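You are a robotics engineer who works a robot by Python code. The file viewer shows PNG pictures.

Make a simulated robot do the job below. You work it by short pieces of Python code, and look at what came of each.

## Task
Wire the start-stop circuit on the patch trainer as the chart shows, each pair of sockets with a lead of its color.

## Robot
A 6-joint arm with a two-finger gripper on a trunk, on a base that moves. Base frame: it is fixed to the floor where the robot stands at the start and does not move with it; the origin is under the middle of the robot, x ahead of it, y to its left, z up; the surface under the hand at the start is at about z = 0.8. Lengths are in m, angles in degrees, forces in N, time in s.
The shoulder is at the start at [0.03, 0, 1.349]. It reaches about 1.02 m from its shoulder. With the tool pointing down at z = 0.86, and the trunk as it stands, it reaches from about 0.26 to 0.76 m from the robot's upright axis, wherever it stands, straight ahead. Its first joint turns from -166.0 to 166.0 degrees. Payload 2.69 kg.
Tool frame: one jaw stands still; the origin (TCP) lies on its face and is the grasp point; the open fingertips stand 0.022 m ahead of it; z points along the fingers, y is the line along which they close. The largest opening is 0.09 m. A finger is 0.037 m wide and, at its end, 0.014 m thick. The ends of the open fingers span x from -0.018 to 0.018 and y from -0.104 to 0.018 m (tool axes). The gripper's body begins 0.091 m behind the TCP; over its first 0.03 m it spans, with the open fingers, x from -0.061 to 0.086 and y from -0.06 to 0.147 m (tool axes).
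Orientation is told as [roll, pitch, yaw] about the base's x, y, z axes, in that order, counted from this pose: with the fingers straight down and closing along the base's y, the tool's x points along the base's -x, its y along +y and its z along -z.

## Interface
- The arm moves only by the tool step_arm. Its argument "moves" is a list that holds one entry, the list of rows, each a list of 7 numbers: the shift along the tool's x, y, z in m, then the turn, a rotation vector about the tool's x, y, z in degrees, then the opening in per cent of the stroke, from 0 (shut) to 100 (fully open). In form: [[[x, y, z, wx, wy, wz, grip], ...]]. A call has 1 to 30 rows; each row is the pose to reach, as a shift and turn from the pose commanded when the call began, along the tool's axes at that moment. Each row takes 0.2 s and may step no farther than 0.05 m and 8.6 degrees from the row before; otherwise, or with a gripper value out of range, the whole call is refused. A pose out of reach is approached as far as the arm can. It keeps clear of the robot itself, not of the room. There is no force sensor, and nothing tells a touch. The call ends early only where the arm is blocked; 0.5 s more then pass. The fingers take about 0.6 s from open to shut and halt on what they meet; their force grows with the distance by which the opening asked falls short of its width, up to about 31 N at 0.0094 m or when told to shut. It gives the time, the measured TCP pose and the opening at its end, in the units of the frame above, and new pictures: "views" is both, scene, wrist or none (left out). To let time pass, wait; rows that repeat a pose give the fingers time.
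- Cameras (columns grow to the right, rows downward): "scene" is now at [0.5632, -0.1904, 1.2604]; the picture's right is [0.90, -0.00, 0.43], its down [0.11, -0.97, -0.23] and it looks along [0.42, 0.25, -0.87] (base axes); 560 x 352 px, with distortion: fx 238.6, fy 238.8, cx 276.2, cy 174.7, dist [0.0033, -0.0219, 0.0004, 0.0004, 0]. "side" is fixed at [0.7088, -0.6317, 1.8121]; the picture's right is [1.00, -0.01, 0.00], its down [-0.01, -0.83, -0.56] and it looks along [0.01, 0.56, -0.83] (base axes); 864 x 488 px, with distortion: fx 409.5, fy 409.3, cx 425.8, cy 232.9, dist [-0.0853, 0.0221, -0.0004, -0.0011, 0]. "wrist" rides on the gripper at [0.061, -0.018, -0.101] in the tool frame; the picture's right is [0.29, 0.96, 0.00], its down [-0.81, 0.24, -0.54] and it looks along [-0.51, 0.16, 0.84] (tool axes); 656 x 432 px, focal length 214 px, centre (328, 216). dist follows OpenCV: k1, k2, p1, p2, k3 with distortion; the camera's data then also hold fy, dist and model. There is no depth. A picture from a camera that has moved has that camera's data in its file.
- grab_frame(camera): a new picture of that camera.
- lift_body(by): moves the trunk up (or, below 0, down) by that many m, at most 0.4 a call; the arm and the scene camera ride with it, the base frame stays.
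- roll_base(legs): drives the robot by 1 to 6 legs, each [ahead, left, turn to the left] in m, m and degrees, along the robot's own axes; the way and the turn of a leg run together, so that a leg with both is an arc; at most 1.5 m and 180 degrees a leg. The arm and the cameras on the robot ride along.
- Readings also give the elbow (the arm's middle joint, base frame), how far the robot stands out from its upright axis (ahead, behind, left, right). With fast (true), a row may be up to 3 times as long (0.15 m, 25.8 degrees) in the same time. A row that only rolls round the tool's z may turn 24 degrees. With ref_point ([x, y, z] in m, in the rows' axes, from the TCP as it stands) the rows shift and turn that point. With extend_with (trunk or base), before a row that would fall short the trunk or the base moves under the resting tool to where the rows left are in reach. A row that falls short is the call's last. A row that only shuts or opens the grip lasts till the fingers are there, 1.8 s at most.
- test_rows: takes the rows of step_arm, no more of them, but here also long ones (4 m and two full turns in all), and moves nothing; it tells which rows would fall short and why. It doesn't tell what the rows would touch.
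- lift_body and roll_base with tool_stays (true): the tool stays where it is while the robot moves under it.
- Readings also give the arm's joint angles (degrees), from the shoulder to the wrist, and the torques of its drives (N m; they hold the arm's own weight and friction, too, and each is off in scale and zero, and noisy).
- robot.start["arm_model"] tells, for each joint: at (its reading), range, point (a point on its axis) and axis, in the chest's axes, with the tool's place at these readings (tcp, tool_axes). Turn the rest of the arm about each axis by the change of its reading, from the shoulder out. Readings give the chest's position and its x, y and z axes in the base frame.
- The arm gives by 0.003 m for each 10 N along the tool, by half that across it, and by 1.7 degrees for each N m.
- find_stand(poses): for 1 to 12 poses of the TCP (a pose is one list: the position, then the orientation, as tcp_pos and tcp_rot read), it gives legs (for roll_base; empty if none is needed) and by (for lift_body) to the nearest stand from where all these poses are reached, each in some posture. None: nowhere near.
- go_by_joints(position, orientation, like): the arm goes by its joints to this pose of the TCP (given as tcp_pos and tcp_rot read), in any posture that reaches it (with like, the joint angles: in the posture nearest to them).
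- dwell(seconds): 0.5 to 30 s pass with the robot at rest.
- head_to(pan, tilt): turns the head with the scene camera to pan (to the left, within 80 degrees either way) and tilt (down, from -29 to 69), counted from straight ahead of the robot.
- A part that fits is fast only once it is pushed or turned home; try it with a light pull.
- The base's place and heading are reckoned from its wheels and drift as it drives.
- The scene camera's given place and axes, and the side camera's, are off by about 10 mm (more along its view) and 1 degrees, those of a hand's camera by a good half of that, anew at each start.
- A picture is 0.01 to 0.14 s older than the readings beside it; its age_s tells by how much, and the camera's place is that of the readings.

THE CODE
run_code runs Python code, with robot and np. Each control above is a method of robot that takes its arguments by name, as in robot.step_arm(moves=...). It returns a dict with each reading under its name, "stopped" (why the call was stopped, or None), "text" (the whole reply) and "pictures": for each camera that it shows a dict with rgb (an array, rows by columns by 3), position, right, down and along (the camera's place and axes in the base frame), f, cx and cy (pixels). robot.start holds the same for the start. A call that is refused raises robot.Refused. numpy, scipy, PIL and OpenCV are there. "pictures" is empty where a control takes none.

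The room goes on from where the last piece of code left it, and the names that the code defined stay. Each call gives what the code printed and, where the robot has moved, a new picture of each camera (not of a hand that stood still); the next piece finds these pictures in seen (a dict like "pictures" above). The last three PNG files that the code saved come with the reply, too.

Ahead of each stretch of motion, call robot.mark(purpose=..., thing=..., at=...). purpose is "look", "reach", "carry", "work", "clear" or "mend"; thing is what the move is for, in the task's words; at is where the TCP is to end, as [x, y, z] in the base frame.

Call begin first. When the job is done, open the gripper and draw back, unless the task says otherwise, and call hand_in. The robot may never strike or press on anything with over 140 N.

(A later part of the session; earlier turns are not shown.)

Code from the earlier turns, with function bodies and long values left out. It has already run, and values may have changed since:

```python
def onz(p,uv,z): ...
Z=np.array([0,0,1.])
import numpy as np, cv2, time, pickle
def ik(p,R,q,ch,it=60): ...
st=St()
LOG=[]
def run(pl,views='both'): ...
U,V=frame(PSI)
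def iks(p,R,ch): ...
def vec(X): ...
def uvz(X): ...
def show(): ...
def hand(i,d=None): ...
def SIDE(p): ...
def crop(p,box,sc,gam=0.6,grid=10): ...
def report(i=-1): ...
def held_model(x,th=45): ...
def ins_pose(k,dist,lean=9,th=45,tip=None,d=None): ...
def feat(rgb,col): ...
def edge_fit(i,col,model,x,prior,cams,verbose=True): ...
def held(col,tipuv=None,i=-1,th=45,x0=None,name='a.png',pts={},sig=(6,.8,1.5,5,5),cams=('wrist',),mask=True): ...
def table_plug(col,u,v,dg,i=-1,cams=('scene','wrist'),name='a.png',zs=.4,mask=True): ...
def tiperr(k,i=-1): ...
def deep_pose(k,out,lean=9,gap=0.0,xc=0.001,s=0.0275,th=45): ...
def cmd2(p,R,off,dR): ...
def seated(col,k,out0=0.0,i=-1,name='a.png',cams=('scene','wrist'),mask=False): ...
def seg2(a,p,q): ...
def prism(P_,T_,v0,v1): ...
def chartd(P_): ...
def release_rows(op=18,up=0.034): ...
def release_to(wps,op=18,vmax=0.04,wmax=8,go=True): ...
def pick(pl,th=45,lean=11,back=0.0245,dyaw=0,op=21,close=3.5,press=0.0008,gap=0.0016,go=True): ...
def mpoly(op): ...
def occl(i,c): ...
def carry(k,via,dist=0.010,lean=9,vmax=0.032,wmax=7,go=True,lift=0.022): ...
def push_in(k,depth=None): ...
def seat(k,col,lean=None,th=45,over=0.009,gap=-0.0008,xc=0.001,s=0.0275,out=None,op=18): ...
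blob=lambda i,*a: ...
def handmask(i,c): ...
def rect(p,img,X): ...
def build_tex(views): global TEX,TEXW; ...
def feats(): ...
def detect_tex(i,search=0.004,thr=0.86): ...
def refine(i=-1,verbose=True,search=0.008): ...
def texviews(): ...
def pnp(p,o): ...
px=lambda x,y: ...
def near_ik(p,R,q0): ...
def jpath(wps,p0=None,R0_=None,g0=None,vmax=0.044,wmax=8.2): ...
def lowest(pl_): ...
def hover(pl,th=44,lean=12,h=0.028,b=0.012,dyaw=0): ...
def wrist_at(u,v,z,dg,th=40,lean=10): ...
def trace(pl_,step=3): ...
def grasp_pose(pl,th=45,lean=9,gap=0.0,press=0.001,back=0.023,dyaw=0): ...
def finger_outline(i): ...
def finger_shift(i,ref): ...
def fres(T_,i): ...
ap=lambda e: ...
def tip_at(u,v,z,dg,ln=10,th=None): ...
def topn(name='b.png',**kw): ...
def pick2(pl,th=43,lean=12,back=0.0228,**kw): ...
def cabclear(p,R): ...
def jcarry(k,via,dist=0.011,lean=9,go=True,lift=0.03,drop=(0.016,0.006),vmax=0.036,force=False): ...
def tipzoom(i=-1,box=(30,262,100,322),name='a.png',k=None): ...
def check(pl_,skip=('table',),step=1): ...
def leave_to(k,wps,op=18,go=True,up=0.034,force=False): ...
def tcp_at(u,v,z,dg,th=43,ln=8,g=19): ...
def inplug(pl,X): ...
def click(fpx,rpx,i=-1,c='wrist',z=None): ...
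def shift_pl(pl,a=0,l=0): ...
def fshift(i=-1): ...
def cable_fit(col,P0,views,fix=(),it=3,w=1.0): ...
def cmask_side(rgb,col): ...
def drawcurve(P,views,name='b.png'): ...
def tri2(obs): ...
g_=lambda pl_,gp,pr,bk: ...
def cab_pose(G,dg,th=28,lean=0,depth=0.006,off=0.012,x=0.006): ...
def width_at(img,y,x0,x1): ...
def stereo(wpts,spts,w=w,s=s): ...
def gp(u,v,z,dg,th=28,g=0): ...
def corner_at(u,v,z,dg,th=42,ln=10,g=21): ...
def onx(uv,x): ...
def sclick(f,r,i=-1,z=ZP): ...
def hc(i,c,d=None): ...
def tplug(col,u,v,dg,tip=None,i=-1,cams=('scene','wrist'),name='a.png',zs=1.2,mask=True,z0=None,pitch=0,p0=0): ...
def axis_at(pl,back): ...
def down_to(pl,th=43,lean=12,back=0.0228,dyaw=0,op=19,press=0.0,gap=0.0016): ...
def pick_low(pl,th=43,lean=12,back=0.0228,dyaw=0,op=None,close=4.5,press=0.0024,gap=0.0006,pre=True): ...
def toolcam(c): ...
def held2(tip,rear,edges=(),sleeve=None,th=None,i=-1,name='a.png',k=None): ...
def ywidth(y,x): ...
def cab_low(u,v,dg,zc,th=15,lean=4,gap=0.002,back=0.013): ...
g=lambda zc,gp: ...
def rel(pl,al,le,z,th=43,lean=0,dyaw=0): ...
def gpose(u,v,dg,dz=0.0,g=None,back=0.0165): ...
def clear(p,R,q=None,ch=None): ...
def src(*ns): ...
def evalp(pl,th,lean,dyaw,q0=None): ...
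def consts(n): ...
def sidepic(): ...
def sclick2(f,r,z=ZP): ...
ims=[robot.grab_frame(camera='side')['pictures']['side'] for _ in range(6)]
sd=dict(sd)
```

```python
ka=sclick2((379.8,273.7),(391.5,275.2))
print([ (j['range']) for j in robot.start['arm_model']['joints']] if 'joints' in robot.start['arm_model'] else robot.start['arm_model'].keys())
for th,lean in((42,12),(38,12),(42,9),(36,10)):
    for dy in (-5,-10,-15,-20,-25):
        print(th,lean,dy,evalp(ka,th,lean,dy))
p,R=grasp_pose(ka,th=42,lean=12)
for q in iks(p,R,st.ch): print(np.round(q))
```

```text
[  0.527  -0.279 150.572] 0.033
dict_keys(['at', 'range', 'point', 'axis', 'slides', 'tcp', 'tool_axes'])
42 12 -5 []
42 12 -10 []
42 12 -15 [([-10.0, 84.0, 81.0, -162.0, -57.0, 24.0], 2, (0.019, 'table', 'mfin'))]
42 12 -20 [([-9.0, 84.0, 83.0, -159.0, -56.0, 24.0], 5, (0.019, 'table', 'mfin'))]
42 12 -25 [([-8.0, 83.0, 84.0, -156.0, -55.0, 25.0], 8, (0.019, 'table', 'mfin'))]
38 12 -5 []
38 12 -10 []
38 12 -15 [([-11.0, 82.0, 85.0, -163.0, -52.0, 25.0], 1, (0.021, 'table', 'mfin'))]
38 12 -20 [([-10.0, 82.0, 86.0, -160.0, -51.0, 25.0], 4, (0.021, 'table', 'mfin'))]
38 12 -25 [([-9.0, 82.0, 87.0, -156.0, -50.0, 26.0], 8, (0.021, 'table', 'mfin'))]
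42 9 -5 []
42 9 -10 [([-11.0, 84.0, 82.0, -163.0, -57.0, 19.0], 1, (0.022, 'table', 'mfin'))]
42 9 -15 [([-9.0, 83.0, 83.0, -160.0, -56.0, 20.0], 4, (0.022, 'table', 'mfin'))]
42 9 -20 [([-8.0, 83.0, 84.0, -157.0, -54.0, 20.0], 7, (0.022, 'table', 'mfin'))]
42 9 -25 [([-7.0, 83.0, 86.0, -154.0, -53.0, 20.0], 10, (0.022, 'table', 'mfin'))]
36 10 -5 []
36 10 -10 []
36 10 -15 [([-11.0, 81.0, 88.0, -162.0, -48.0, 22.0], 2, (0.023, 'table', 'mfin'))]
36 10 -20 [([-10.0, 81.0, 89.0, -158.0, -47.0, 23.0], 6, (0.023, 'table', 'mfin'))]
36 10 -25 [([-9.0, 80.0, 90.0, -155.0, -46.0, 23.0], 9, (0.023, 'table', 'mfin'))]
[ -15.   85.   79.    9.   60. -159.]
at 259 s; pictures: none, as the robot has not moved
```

```python
print(robot.start['arm_model']['range'])
def qn(p,R,q0=None):
    q=near_ik(p,R,st.q if q0 is None else q0);return q[0] if isinstance(q,tuple) else q
for k in (22,20):
  for yw in (0,8,16):
    t,d=held_model(np.array([-2,0,4,0,yw]),42)
    for ln in (4,9):
        p,R=ins_pose(k,-0.008,ln,42,tip=t,d=d);q=qn(p,R)
        print(k,yw,ln,np.round(q),clear(p,R,q,st.ch))
rows,p1=release_rows(18.5,0.034)
for p,R,g in rows: print(uvz(p).round(3),g,clear(p,R))
print(uvz(p1),clear(p1,st.cR))
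```

```text
[[-164.0, 164.0], [-84.0, 118.0], [0.0, 0.0], [2.0, 147.0], [-164.0, 164.0], [-115.0, 115.0], [-172.0, 172.0]]
22 0 4 [ 10.  75.  92. -45. -33.  19.] (0.011, 'lamp', 'ffin')
22 0 9 [ 11.  76.  90. -55. -34.  30.] (0.011, 'lamp', 'ffin')
22 8 4 [  8.  75.  94. -31. -32.  15.] (0.009, 'lamp', 'ffin')
22 8 9 [  9.  75.  93. -42. -32.  26.] (0.009, 'lamp', 'ffin')
22 16 4 [  5.  74.  95. -18. -31.  11.] (0.006, 'lamp', 'ffin')
22 16 9 [  7.  74.  94. -28. -30.  22.] (0.006, 'lamp', 'ffin')
20 0 4 [ -5.  73. 102. -21. -38.   9.] (0.006, 'plug7', 'head')
20 0 9 [ -3.  74. 101. -30. -39.  17.] (0.011, 'plug7', 'head')
20 8 4 [ -8.  73. 103. -10. -38.   7.] (-0.007, 'plug7', 'head')
20 8 9 [ -6.  73. 102. -18. -37.  16.] (-0.001, 'plug7', 'head')
20 16 4 [-11.  73. 103.   2. -37.   6.] (-0.018, 'plug7', 'head')
20 16 9 [ -9.  73. 103.  -7. -36.  15.] (-0.011, 'plug7', 'head')
[ 0.762 -0.064  1.012] 18.5 (0.003, 'plug2', 'ffin')
[ 0.762 -0.063  1.013] 18.5 (0.004, 'plug2', 'ffin')
[ 0.7538 -0.0665  1.0468] (0.031, 'start', 'ffin')
at 259 s; pictures: none, as the robot has not moved
```

```python
def leave2(k,wps,op=18.5,go=True,up=0.032,back=0.012,force=False):
    rows,p1=release_rows(op,up)
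    p1=rows[-1][0]+up*Z-back*U
    pl_=rows+jpath([(p1,st.cR,op)]+wps,p0=rows[-1][0],g0=op)
    ok=check(pl_[4:]);print('lowest finger z',lowest(pl_[4:-2]))
    if (ok or force) and go: run(pl_);show();refine();report()
    return pl_
ph,Rh=hover(ka,th=42,lean=10.5,h=0.028,b=0.008,dyaw=-17)
print(uvz(ph).round(3),evalp(ka,42,10.5,-17))
wps=[tcp_at(0.665,-0.17,1.06,12,46,8),tcp_at(0.565,-0.265,0.99,70,44,9,22),(ph+0.045*Z,Rh,24),(ph,Rh,24)]
pl_=leave2(2,wps,op=18.5,back=0.026,up=0.03,go=False);trace(pl_,2)
for p,R,g in pl_[:5]: print(uvz(p+R@np.array([-.018,0.007,.022])).round(4))
```

```text
[ 0.553 -0.297  0.855] [([-9.0, 84.0, 83.0, -160.0, -56.0, 22.0], 4, (0.021, 'table', 'mfin'))]
rows 21 clear (0.038, 'trainer', 'wrist') joint margin 3.2 max step 15.6 min|q5| 40.0 end q [  -9.   80.   85. -161.  -57.   22.]
lowest finger z 0.873
0 [ 0.762 -0.064  1.012] [-45.  57. 111.  22. -34.   4.] (0.003, 'plug2', 'ffin')
2 [ 0.751 -0.059  1.03 ] [-46.  54. 113.  23. -34.   4.] (0.024, 'plug2', 'ffin')
4 [ 0.701 -0.114  1.051] [-41.  49. 126.  15. -40.   6.] (0.067, 'plug3', 'mfin')
6 [ 0.665 -0.17   1.06 ] [-29.  47. 135. -10. -48.  11.] (0.095, 'plug5', 'mfin')
8 [ 0.653 -0.202  1.051] [-17.  48. 134. -37. -48.  12.] (0.094, 'plug5', 'mfin')
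10 [ 0.625 -0.24   1.029] [ -6.  51. 130. -64. -46.  12.] (0.098, 'plug7', 'mfin')
12 [ 0.591 -0.262  1.006] [ -0.  55. 125. -86. -45.  13.] (0.109, 'chest', 'head')
14 [ 0.561 -0.264  0.987] [   1.   58.  121. -103.  -45.   13.] (0.103, 'chest', 'head')
16 [ 0.543 -0.26   0.975] [  -0.   61.  116. -118.  -47.   15.] (0.114, 'chest', 'head')
18 [ 0.534 -0.262  0.963] [  -3.   63.  110. -133.  -50.   17.] (0.122, 'plug7', 'body')
20 [ 0.532 -0.274  0.946] [  -6.   67.  103. -148.  -54.   20.] (0.09, 'trainer', 'wrist')
22 [ 0.551 -0.296  0.905] [  -9.   73.   91. -161.  -58.   23.] (0.042, 'trainer', 'wrist')
24 [ 0.553 -0.297  0.855] [  -9.   80.   85. -161.  -57.   22.] (0.04, 'trainer', 'wrist')
[ 0.7906 -0.0564  1.0106]
[ 0.7906 -0.0554  1.0107]
[ 0.7792 -0.0517  1.028 ]
[ 0.7497 -0.0704  1.0432]
[ 0.7294 -0.1061  1.0486]
at 259 s; pictures: none, as the robot has not moved
```

```python
def leave2(k,wps,op=18.5,go=True,up=0.032,back=0.012,dv=0.0,force=False):
    rows,p1=release_rows(op,up)
    p1=rows[-1][0]+up*Z-back*U+dv*V
    pl_=rows+jpath([(p1,st.cR,op)]+wps,p0=rows[-1][0],g0=op)
    ok=check(pl_[4:]);print('lowest finger z',lowest(pl_[4:-2]),'first rows',[uvz(r[0]).round(3).tolist() for r in pl_[1:4]])
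    if (ok or force) and go: run(pl_);show();refine();report()
    return pl_
robot.mark(purpose='reach',thing='black lead for 20-22, first plug',at=[float(a) for a in ph])
pl_=leave2(2,wps,op=18.5,back=0.026,up=0.03,dv=-0.006,go=True)
```

```text
rows 20 clear (0.038, 'trainer', 'wrist') joint margin 3.2 max step 16.7 min|q5| 41.0 end q [  -9.   80.   85. -161.  -57.   22.]
lowest finger z 0.875 first rows [[0.762, -0.063, 1.013], [0.75, -0.062, 1.031], [0.72, -0.085, 1.046]]
t 264.4 tcp uvz [ 0.5534 -0.2966  0.8551] err mm [0.7 0.4 0. ] deg [-0.16  0.16  0.3 ] op 0.0208 q [  -9.4   79.5   86.2 -160.5  -56.3   22.5] tq [  0.02 -31.21  -3.1    0.34  -2.06   0.35] log 95
log 95 {'w': ([], 0), 's': ([], 0)} d mm [0. 0. 0.] sd [0.7 0.7 0.7] chi None
hand-cmd mm [0.3 1.  0.4] deg [-0.09  0.19  0.28] corner z 0.828
at 264 s; pictures: scene, wrist, side
```

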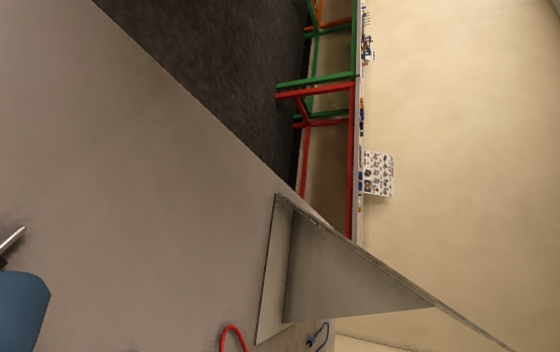

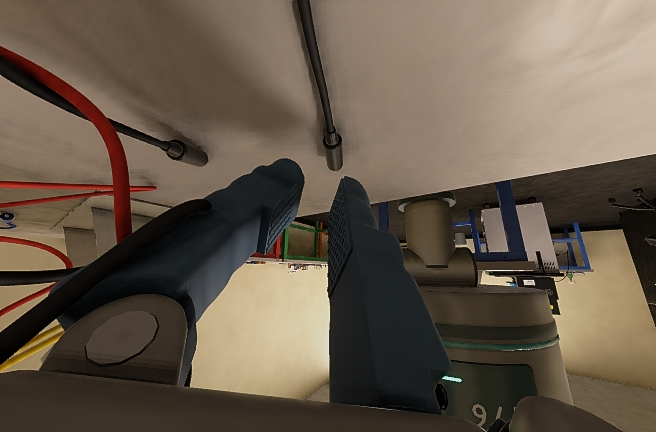

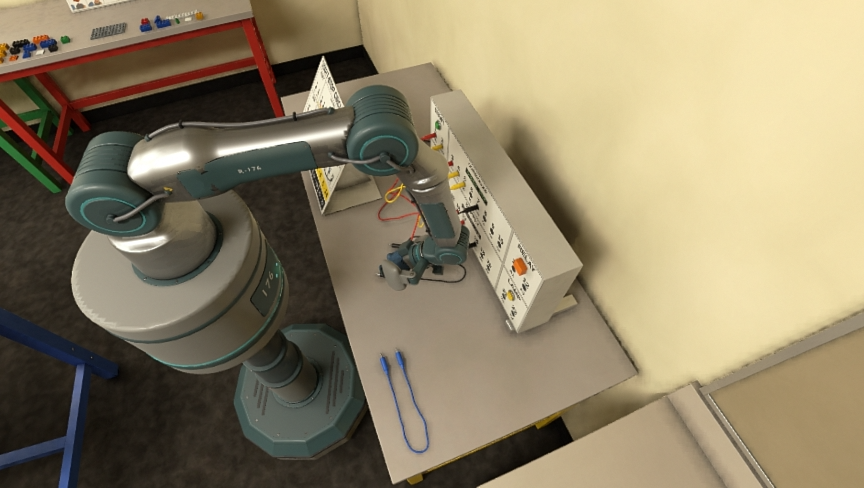

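```python
i=len(LOG)-1
w=hc(i,'wrist')
crop(w,(0,20,360,400),3,0.5,20).save('a.png')
sd=sidepic();crop(sd,(365,195,495,300),9,0.7,10).save('b.png')
crop(w,(310,115,360,185),12,0.45,5).save('c.png')
```

```text
at 264 s; pictures: a.png, b.png, c.png
```

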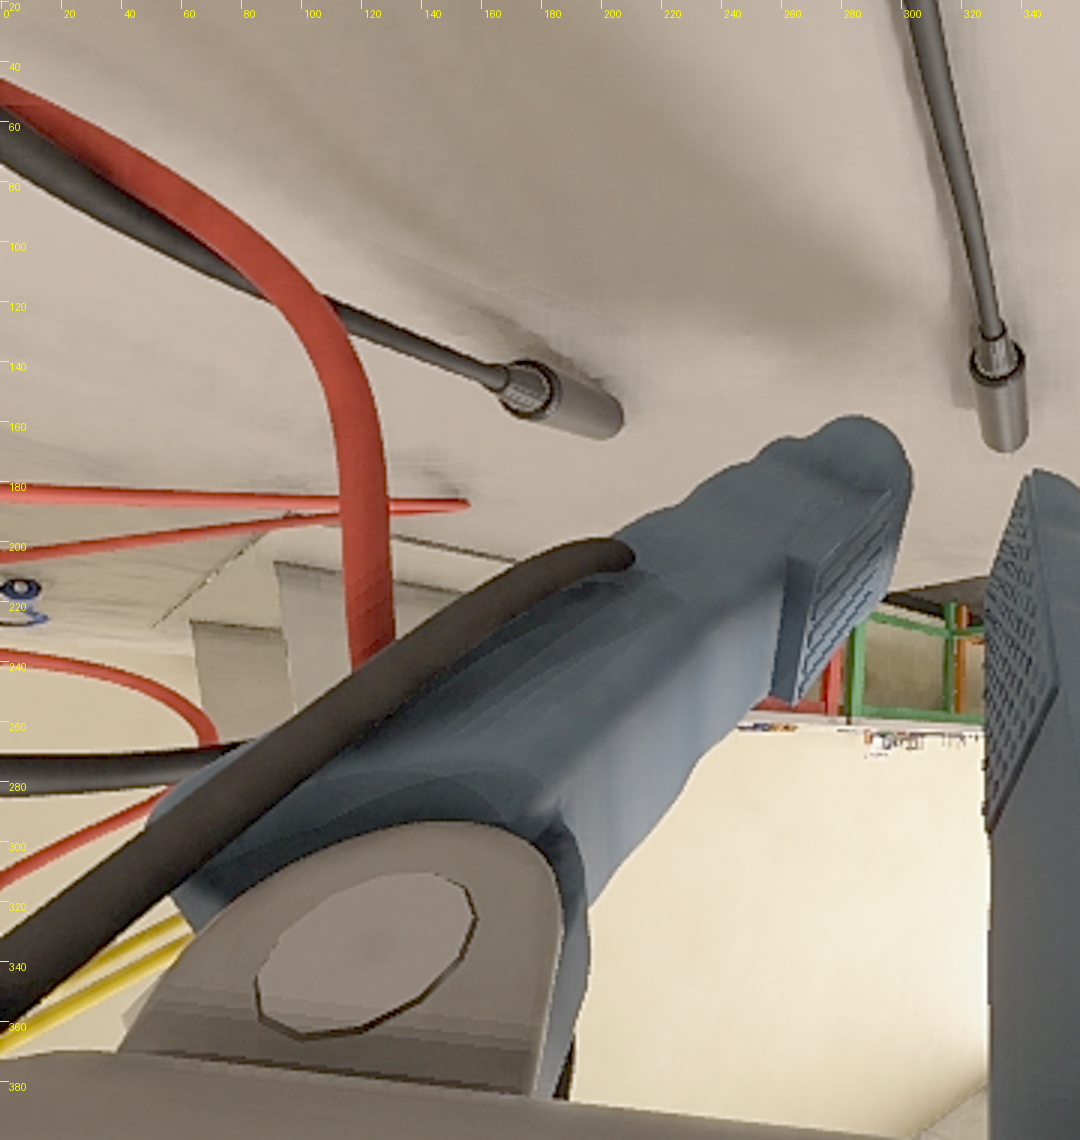

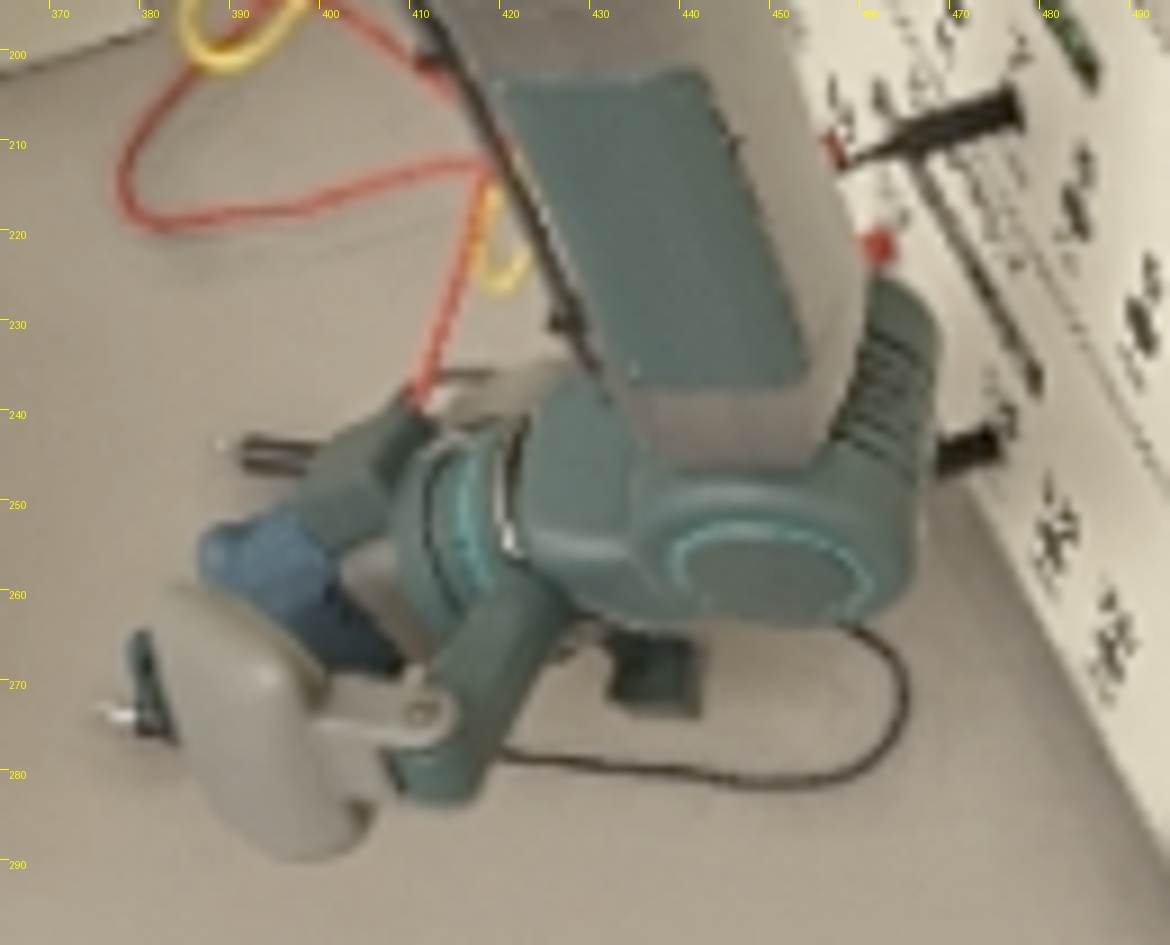

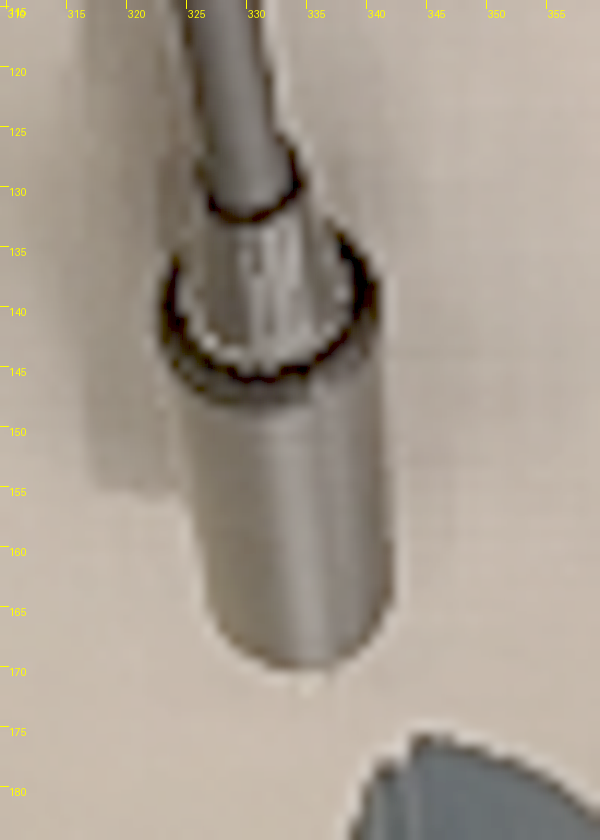

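```python
c0=click((334.5,163.5),(331.8,140));print(c0)
pl=tplug('k',*c0,cams=('wrist',),zs=0.05)
c1=click((201,159),(175.5,150));print('inner',c1)
print(uvz(hand(len(LOG)-1)[0]), np.degrees(np.arctan2(*vec(st.R[:,2])[1::-1])))
```

```text
click len 0.0311
(np.float64(0.5256762284147429), np.float64(-0.28043249089123135), 150.56976570384967)
  edges {'wrist': 72} median px 0.19 sd [0.2 0.1 0.2 0.  0. ]
plug u,v,dir,z,pitch [  0.5254  -0.2804 150.6696   0.8066   0.001 ] moved [-0.2  0.   0.1  0.   0. ]
click len 0.0164
inner (np.float64(0.5875131308439381), np.float64(-0.20051902758872225), -173.30553869175347)
[ 0.553  -0.296   0.8555] 145.55394899950213
at 264 s; pictures: a.png
```

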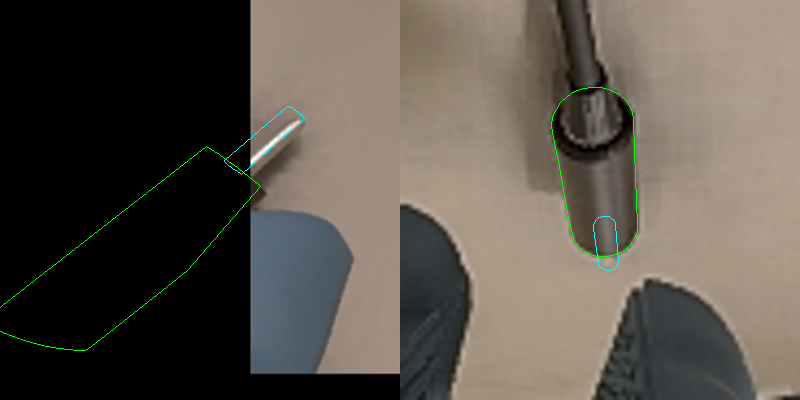

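```python
pg,Rg=grasp_pose(pl,th=41,lean=12,dyaw=-18,back=0.0232,gap=0.003,press=0.0029)
print(np.round(ik(pg,Rg,st.q,st.ch)[0],1))
robot.mark(purpose='reach',thing='black lead for 20-22, first plug',at=[float(a) for a in pg])
pick2(pl,th=41,lean=12,back=0.0232,dyaw=-18,op=24,gap=0.003,press=0.0029)
```

```text
[  -9.4   83.3   83.8 -160.8  -54.4   24. ]
rows 6 clear (0.018, 'table', 'mfin') joint margin 3.4 max step 1.3 min|q5| 54.0 end q [  -9.   83.   84. -161.  -54.   24.]
t 266.3 tcp uvz [ 0.5437 -0.2968  0.8265] err mm [-0.2 -1.5  2. ] deg [0.12 0.2  0.33] op 0.0083 q [  -9.5   82.8   84.5 -160.6  -54.1   23.8] tq [  0.6  -29.79  -3.28   0.04  -1.03   0.38] log 96
log 96 {'w': ([], 0), 's': ([], 0)} d mm [0. 0. 0.] sd [0.7 0.7 0.7] chi None
hand-cmd mm [-0.1 -0.6  1.7] deg [0.09 0.16 0.29] corner z 0.799
at 266 s; pictures: scene, wrist, side, a.png
```

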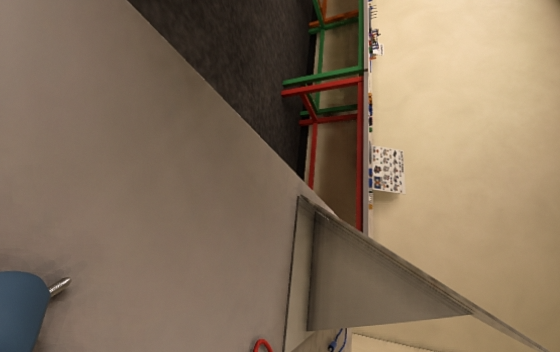

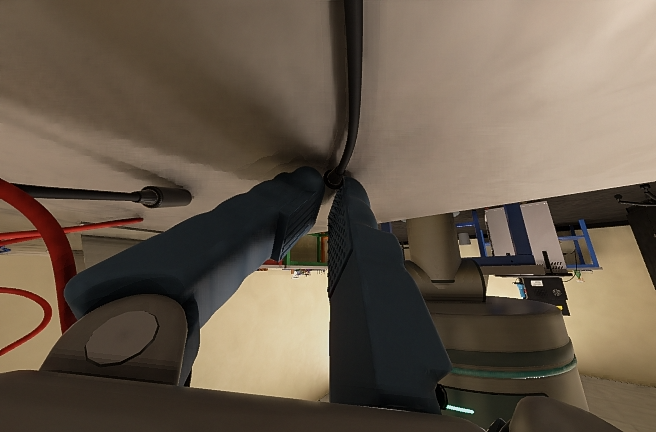

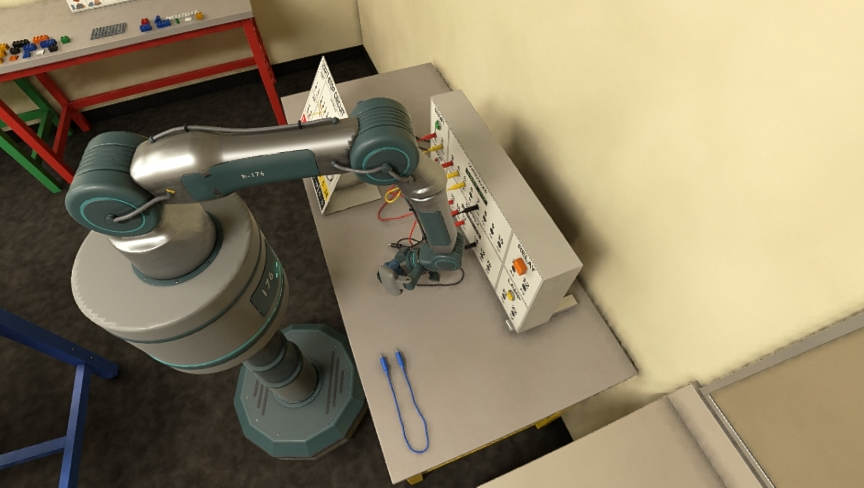

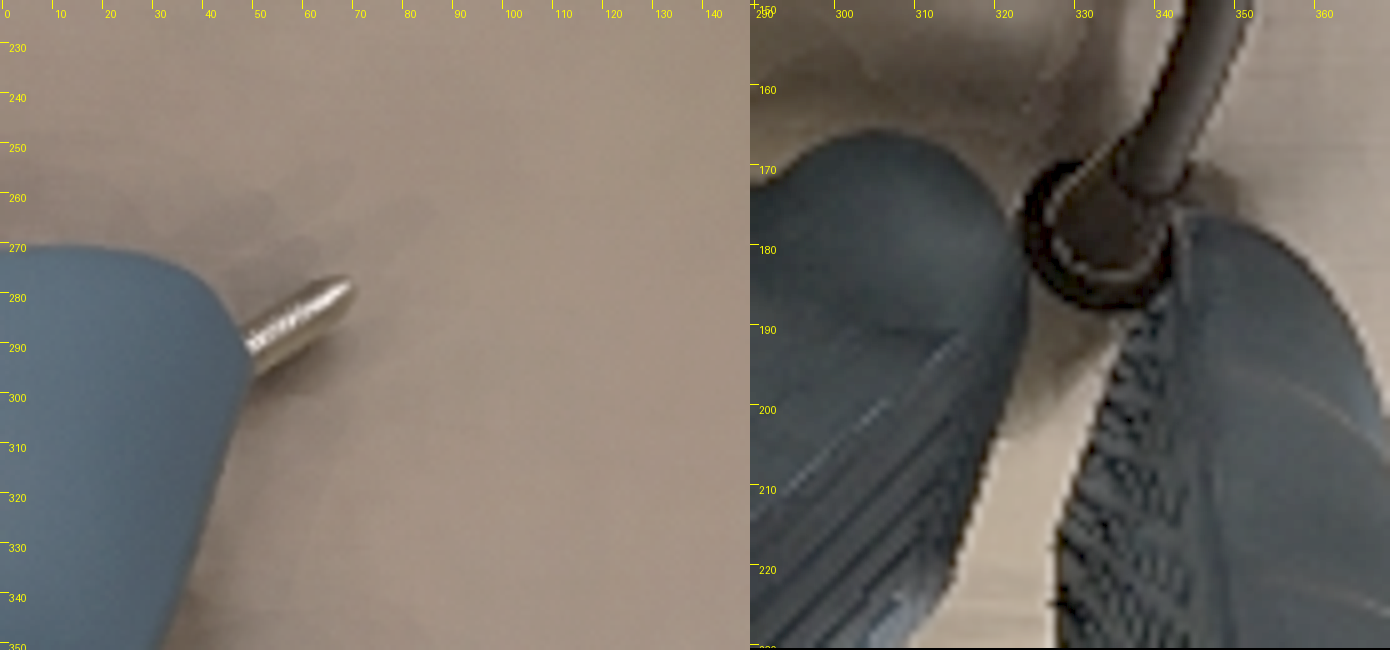

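```python
s_=fshift()
w=hc(len(LOG)-1,'wrist')
crop(w,(310,156,356,206),16,0.45,5).save('b.png')
x=held2(np.array((69.5,277.6))-s_,(332.8,179.3),[(330,198.6),(334,194)],(339.5,170),th=41)
crop(w,(0,150,220,260),5,0.5,10).save('c.png')
```

```text
scene shift (array([ 8.9451, -2.9868]), np.float64(0.16140877907018408))
held x [-1.8  0.   4.5 -1.  -3. ] sd [0.2 0.1 0.2 0.4 0.4] res [ 0.  -0.   0.1  0.  -0.1 -0.  -0.   0.1] room 0.0085 dir [-0.642  0.766 -0.026]
at 266 s; pictures: b.png, a.png, c.png
```

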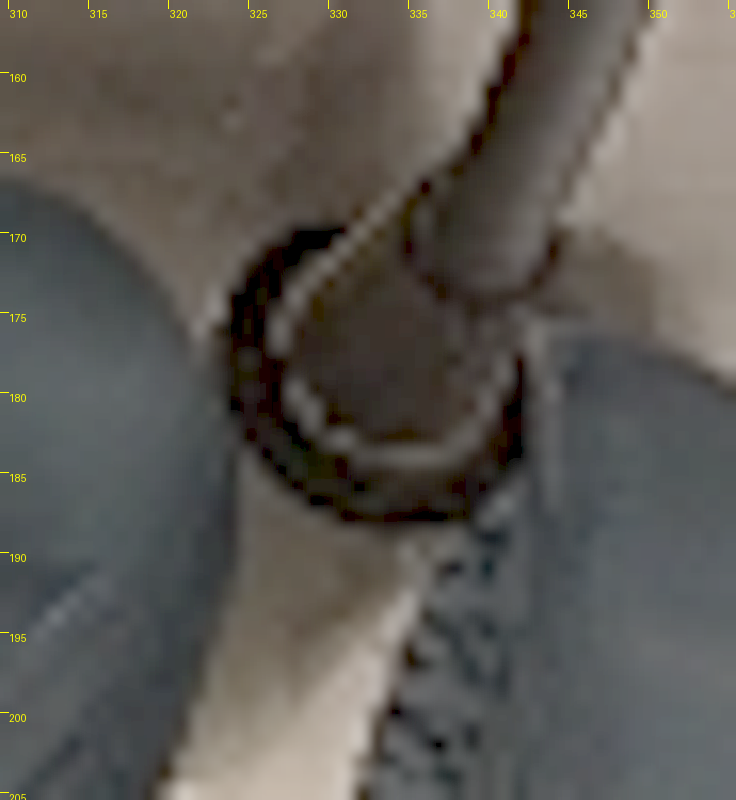

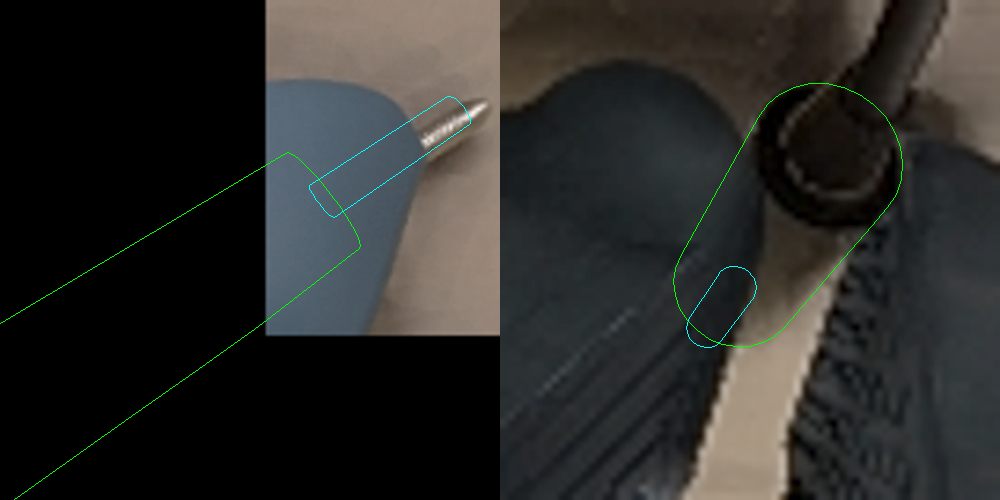

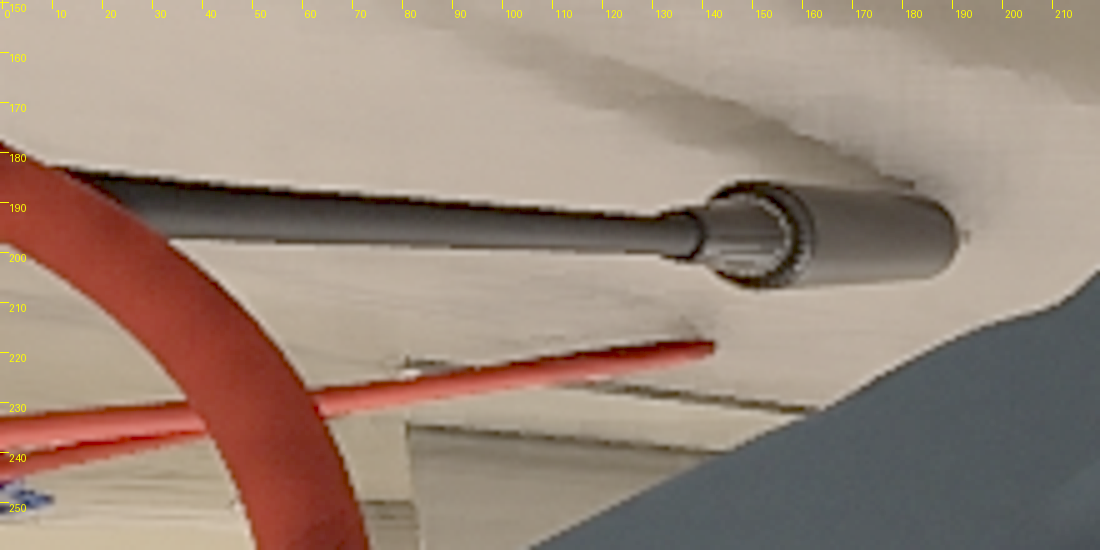

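```python
sd=sidepic()
for z in (0.75,0.85,0.95): print(z,[uvz(onz(sd,px_,z)).round(2) for px_ in ((480,486),(668,394),(690,382))])
def dry(wps,vmax=0.036):
    pl_=jpath(wps,vmax=vmax);check(pl_);trace(pl_,2);return pl_
wps=[(st.cp+0.03*Z-0.004*U,st.cR,st.g),tip_at(0.545,-0.33,0.92,110,11),tip_at(0.62,-0.50,0.95,65,9),tip_at(0.67,-0.68,0.93,25,8),tip_at(0.68,-0.77,0.92,15,8)]
pl_=dry(wps)
```

```text
0.75 [array([ 0.57, -0.85,  0.75]), array([ 1.1 , -0.85,  0.75]), array([ 1.18, -0.85,  0.75])]
0.85 [array([ 0.56, -0.85,  0.85]), array([ 1.04, -0.85,  0.85]), array([ 1.11, -0.85,  0.85])]
0.95 [array([ 0.55, -0.85,  0.95]), array([ 0.98, -0.85,  0.95]), array([ 1.04, -0.84,  0.95])]
rows 19 clear (0.035, 'table', 'mfin') joint margin 3.4 max step 5.0 min|q5| 48.0 end q [  38.   77.   68. -118.  -49.   61.]
0 [ 0.541 -0.295  0.842] [  -9.   81.   87. -161.  -54.   24.] (0.035, 'table', 'mfin')
2 [ 0.546 -0.32   0.904] [  -4.   72.   94. -158.  -55.   25.] (0.06, 'relay', 'wrist')
4 [ 0.555 -0.368  0.94 ] [   4.   68.   97. -153.  -56.   27.] (0.07, 'relay', 'wrist')
6 [ 0.571 -0.422  0.95 ] [  13.   67.   96. -147.  -56.   30.] (0.105, 'relay', 'wrist')
8 [ 0.588 -0.483  0.96 ] [  20.   66.   93. -141.  -56.   34.] (0.122, 'relay', 'mfin')
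10 [ 0.605 -0.544  0.97 ] [  26.   66.   91. -134.  -56.   38.] (0.142, 'relay', 'mfin')
12 [ 0.625 -0.601  0.967] [  30.   68.   88. -125.  -53.   42.] (0.151, 'trainer', 'mfin')
14 [ 0.636 -0.665  0.954] [  33.   70.   84. -118.  -49.   47.] (0.15, 'table', 'mfin')
16 [ 0.639 -0.734  0.943] [  37.   74.   75. -117.  -48.   56.] (0.138, 'table', 'mfin')
18 [ 0.644 -0.775  0.939] [  38.   77.   68. -118.  -49.   61.] (0.138, 'table', 'mfin')
at 266 s; pictures: none, as the robot has not moved
```

```python
wps=[(st.cp+0.03*Z-0.004*U,st.cR,st.g),tip_at(0.545,-0.33,0.92,108,11),tip_at(0.62,-0.50,0.97,60,9),tip_at(0.675,-0.66,1.0,20,8),tip_at(0.69,-0.735,1.01,8,8)]
pl_=dry(wps,0.034)
robot.mark(purpose='carry',thing='black plug toward socket 22, drawing its lead out of the red loop',at=[float(a) for a in wps[-1][0]])
if check(pl_): run(pl_);show();refine();report();topn('b.png')
```

```text
rows 19 clear (0.034, 'table', 'mfin') joint margin 3.4 max step 4.6 min|q5| 42.0 end q [  35.   62.   87. -109.  -42.   60.]
0 [ 0.541 -0.295  0.841] [  -9.   81.   87. -161.  -54.   24.] (0.034, 'table', 'mfin')
2 [ 0.542 -0.318  0.901] [  -4.   73.   94. -158.  -54.   24.] (0.063, 'relay', 'wrist')
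4 [ 0.552 -0.364  0.938] [   4.   68.   98. -152.  -55.   27.] (0.073, 'relay', 'wrist')
6 [ 0.572 -0.418  0.957] [  12.   65.   97. -146.  -55.   29.] (0.109, 'relay', 'wrist')
8 [ 0.585 -0.474  0.972] [  19.   64.   97. -139.  -54.   33.] (0.122, 'relay', 'mfin')
10 [ 0.598 -0.527  0.988] [  25.   63.   96. -132.  -54.   37.] (0.139, 'relay', 'mfin')
12 [ 0.619 -0.578  1.002] [  29.   62.   95. -123.  -52.   42.] (0.148, 'relay', 'mfin')
14 [ 0.636 -0.634  1.013] [  32.   61.   94. -114.  -47.   47.] (0.169, 'relay', 'ffin')
16 [ 0.644 -0.698  1.023] [  34.   61.   91. -109.  -43.   55.] (0.19, 'trainer', 'ffin')
18 [ 0.654 -0.736  1.029] [  35.   62.   87. -109.  -42.   60.] (0.193, 'trainer', 'head')
rows 19 clear (0.034, 'table', 'mfin') joint margin 3.4 max step 4.6 min|q5| 42.0 end q [  35.   62.   87. -109.  -42.   60.]
t 271.4 tcp uvz [ 0.6546 -0.7342  1.0297] err mm [0.9 1.4 1.1] deg [ 0.19 -0.08 -0.08] op 0.0083 q [  34.8   60.9   88.4 -107.6  -41.7   58.8] tq [ -2.   -31.71  -7.69   0.75  -1.74   0.47] log 97
log 97 {'w': ([11, 12, 21, 22, 8, 9, 10, 19, 20], 0), 's': ([], 0)} d mm [0.1 0.2 0.3] sd [0.4  0.45 0.41] chi 0.14
hand-cmd mm [0.7 1.1 1.4] deg [ 0.21 -0.08 -0.02] corner z 1.0022
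at 272 s; pictures: scene, wrist, side, b.png
```

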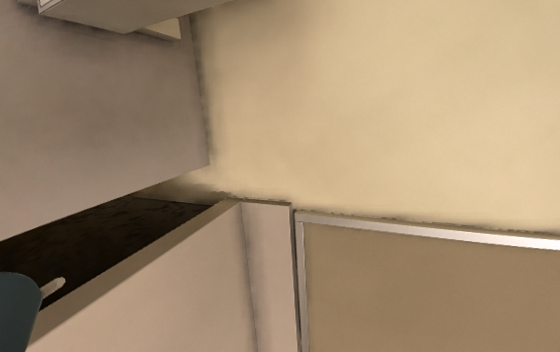

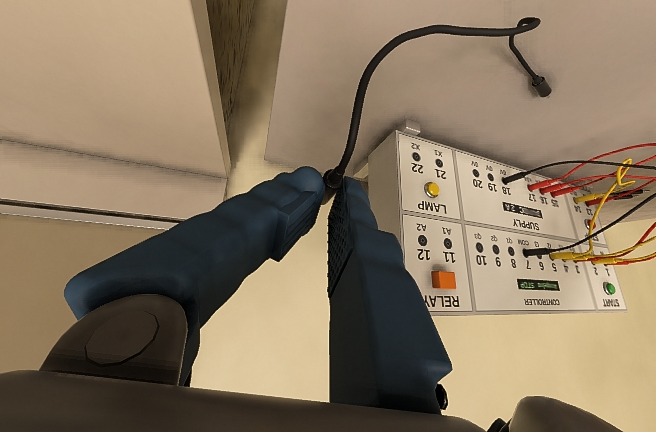

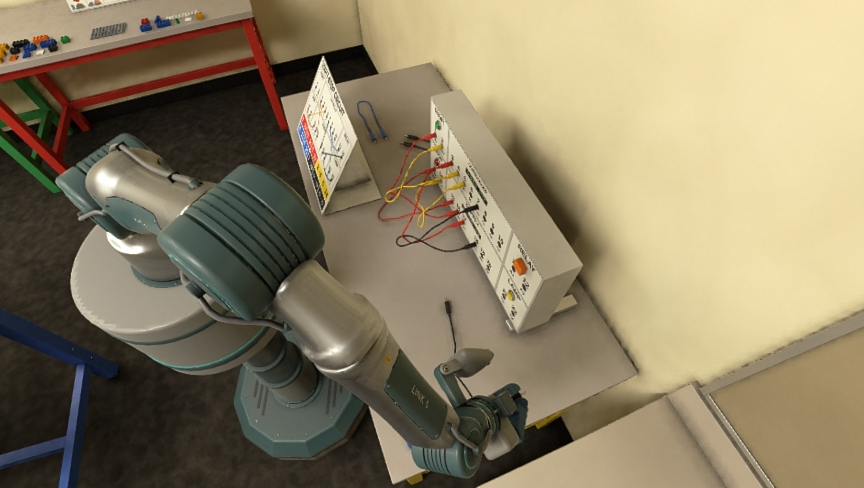

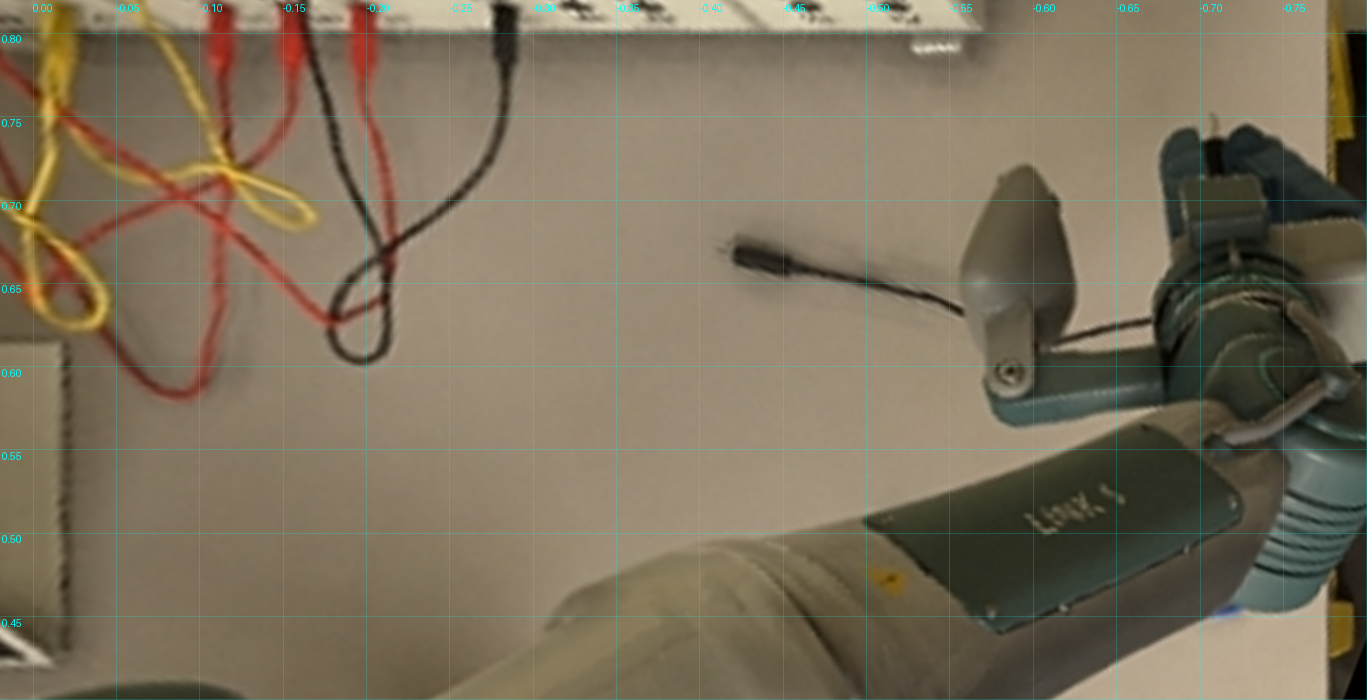

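```python
via=[tip_at(0.715,-0.67,0.925,4,8),tip_at(0.745,-0.57,0.885,0,7)]
pl_=jcarry(22,via,lean=7,lift=0,go=False,vmax=0.034);trace(pl_,2)
robot.mark(purpose='carry',thing='black plug to socket 22',at=[float(a) for a in ins_pose(22,0.011,7,st.th)[0]])
pl_=jcarry(22,via,lean=7,lift=0,go=True,vmax=0.034)
```

```text
rows 10 clear (0.031, 'lamp', 'ffin') joint margin 43.0 max step 10.8 min|q5| 35.0 end q [ 12.  75.  94. -53. -35.  23.]
0 [ 0.656 -0.729  1.014] [  34.   63.   88. -106.  -41.   57.] (0.186, 'trainer', 'head')
2 [ 0.669 -0.691  0.961] [ 31.  67.  90. -93. -37.  48.] (0.153, 'relay', 'head')
4 [ 0.691 -0.637  0.931] [ 25.  69.  94. -75. -36.  35.] (0.107, 'relay', 'head')
6 [ 0.706 -0.577  0.908] [ 18.  70.  99. -56. -35.  23.] (0.081, 'lamp', 'ffin')
8 [ 0.735 -0.532  0.886] [ 13.  74.  97. -52. -37.  21.] (0.044, 'lamp', 'ffin')
9 [ 0.747 -0.533  0.881] [ 12.  75.  94. -53. -35.  23.] (0.031, 'lamp', 'ffin')
rows 10 clear (0.031, 'lamp', 'ffin') joint margin 43.0 max step 10.8 min|q5| 35.0 end q [ 12.  75.  94. -53. -35.  23.]
t 274.4 tcp uvz [ 0.7506 -0.5324  0.8822] err mm [3.1 0.6 0.7] deg [ 0.24  0.09 -0.03] op 0.0083 q [ 12.1  74.5  94.6 -52.9 -35.6  23.3] tq [ -0.46 -32.6   -5.44   0.3   -2.29   0.3 ] log 98
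log 98 {'w': ([9, 19, 20], 15), 's': ([21, 22], 7)} d mm [0.1 0.1 0. ] sd [0.07 0.05 0.12] chi 0.54
hand-cmd mm [2.6 0.6 0.5] deg [0.25 0.18 0.02] corner z 0.8541
at 274 s; pictures: scene, wrist, side, a.png
```

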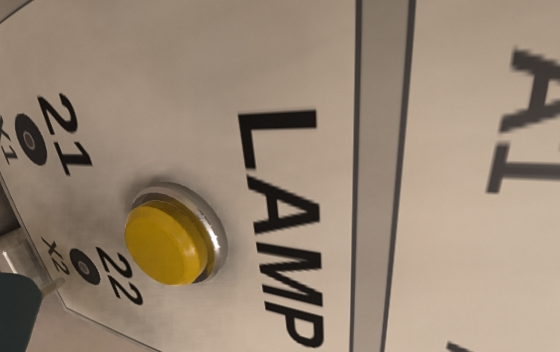

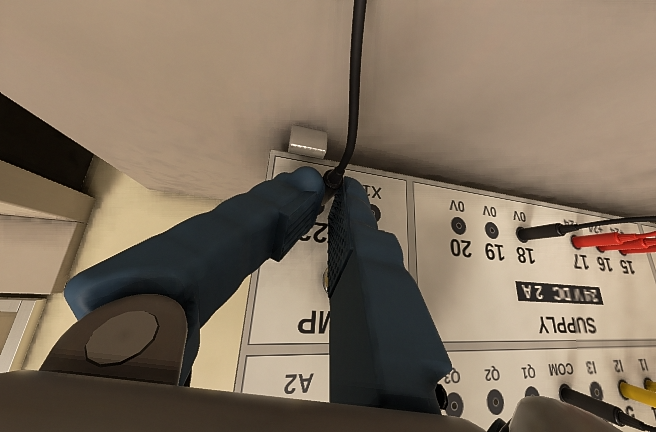

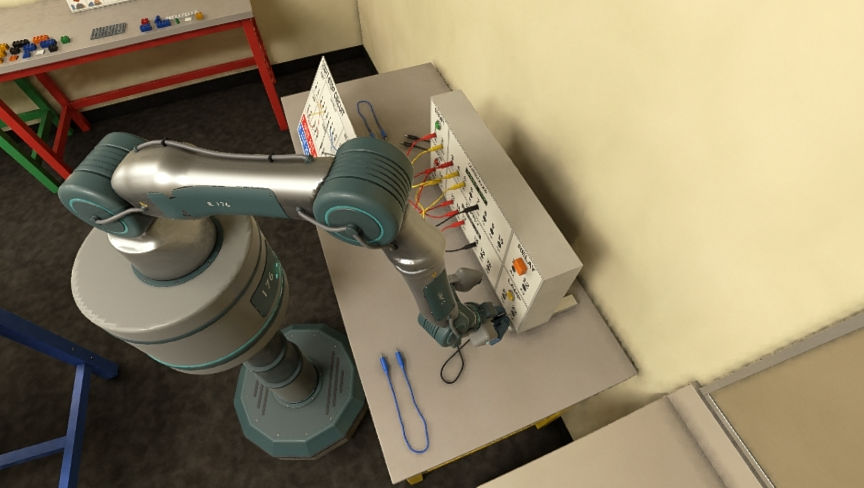

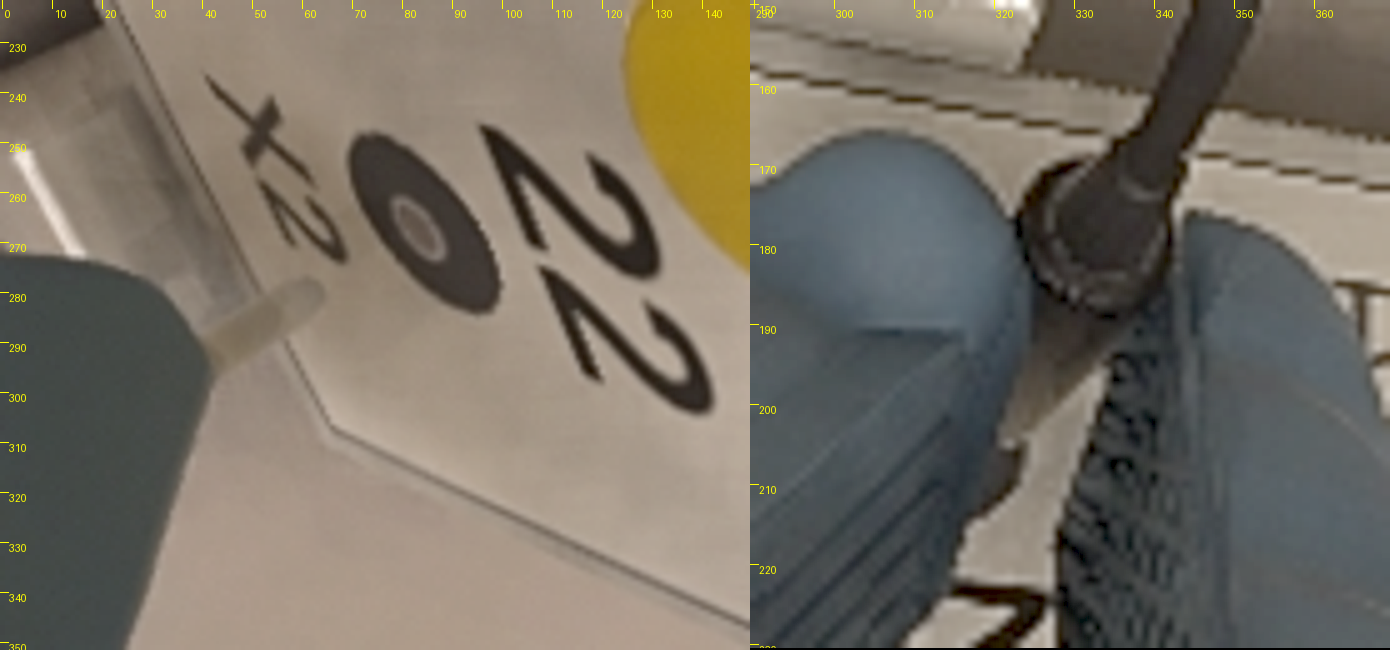

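```python
print(fshift())
w=hc(len(LOG)-1,'wrist')
crop(w,(310,156,356,210),14,0.45,5).save('b.png')
x=held2(np.array((64,278.7)),(332.5,179.5),[(329,199),(333,194.3)],(339.0,169.8),th=41,k=22)
```

```text
scene shift (array([-4.0393, -0.1946]), np.float64(0.7018047653306627))
[-4.0393 -0.1946]
held x [-0.6 -0.   4.  -0.7 -3.5] sd [0.2 0.1 0.2 0.4 0.4] res [ 0.   0.  -0.2 -0.4  0.2  0.5  0.  -0.3] room 0.0098 dir [ 1.    -0.009  0.001]
tip - 22 [-7.2  0.4  0. ]
at 274 s; pictures: b.png, a.png
```

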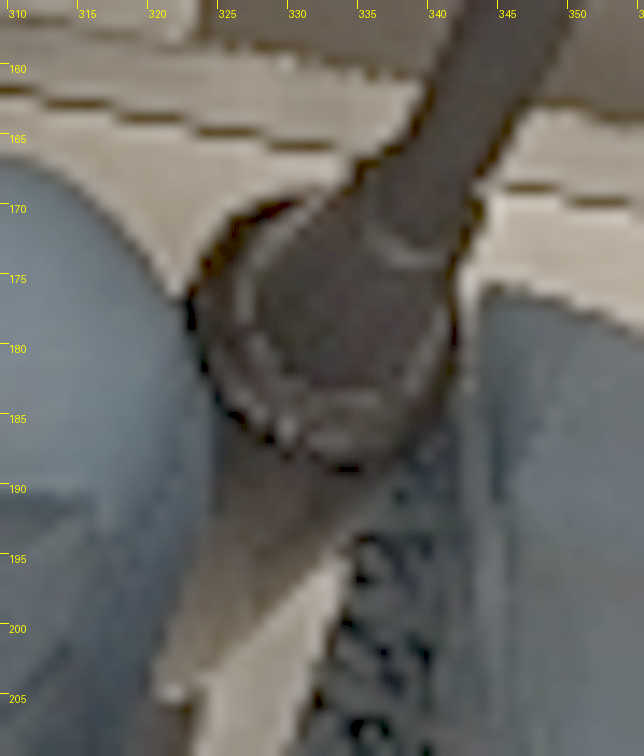

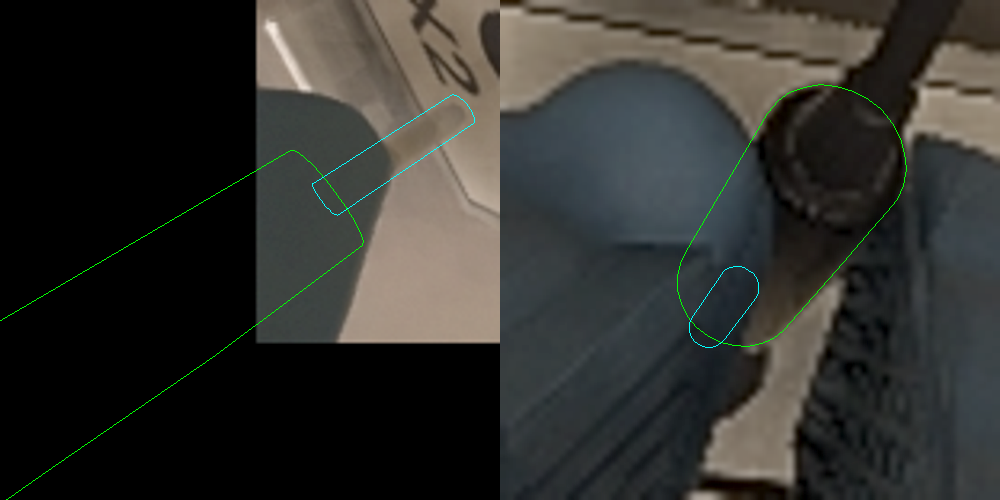

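```python
robot.mark(purpose='work',thing='black plug into socket 22',at=[float(a) for a in st.p+0.015*U])
push_in(22,0.007)
```

```text
tip - socket mm [-7.2  0.4  0. ] dir [ 1.    -0.009  0.001]
t 275.8 tcp uvz [ 0.7633 -0.5322  0.8824] err mm [0.2 1.5 0.9] deg [0.21 0.07 0.18] op 0.0083 q [ 11.4  75.1  92.2 -54.4 -34.3  25.2] tq [  0.16 -34.33  -8.38   0.67  -2.43   0.37] log 99
log 99 {'w': ([19, 20], 16), 's': ([], 3)} d mm [ 0.3  0.2 -0.5] sd [0.1  0.08 0.14] chi 0.34
hand-cmd mm [0.2 1.  0.2] deg [0.12 0.04 0.09] corner z 0.8538
tip - socket mm [ 6.1  0.3 -0.2] dir [1.    0.001 0.003]
room mm 9.8
at 276 s; pictures: scene, wrist, side, a.png
```

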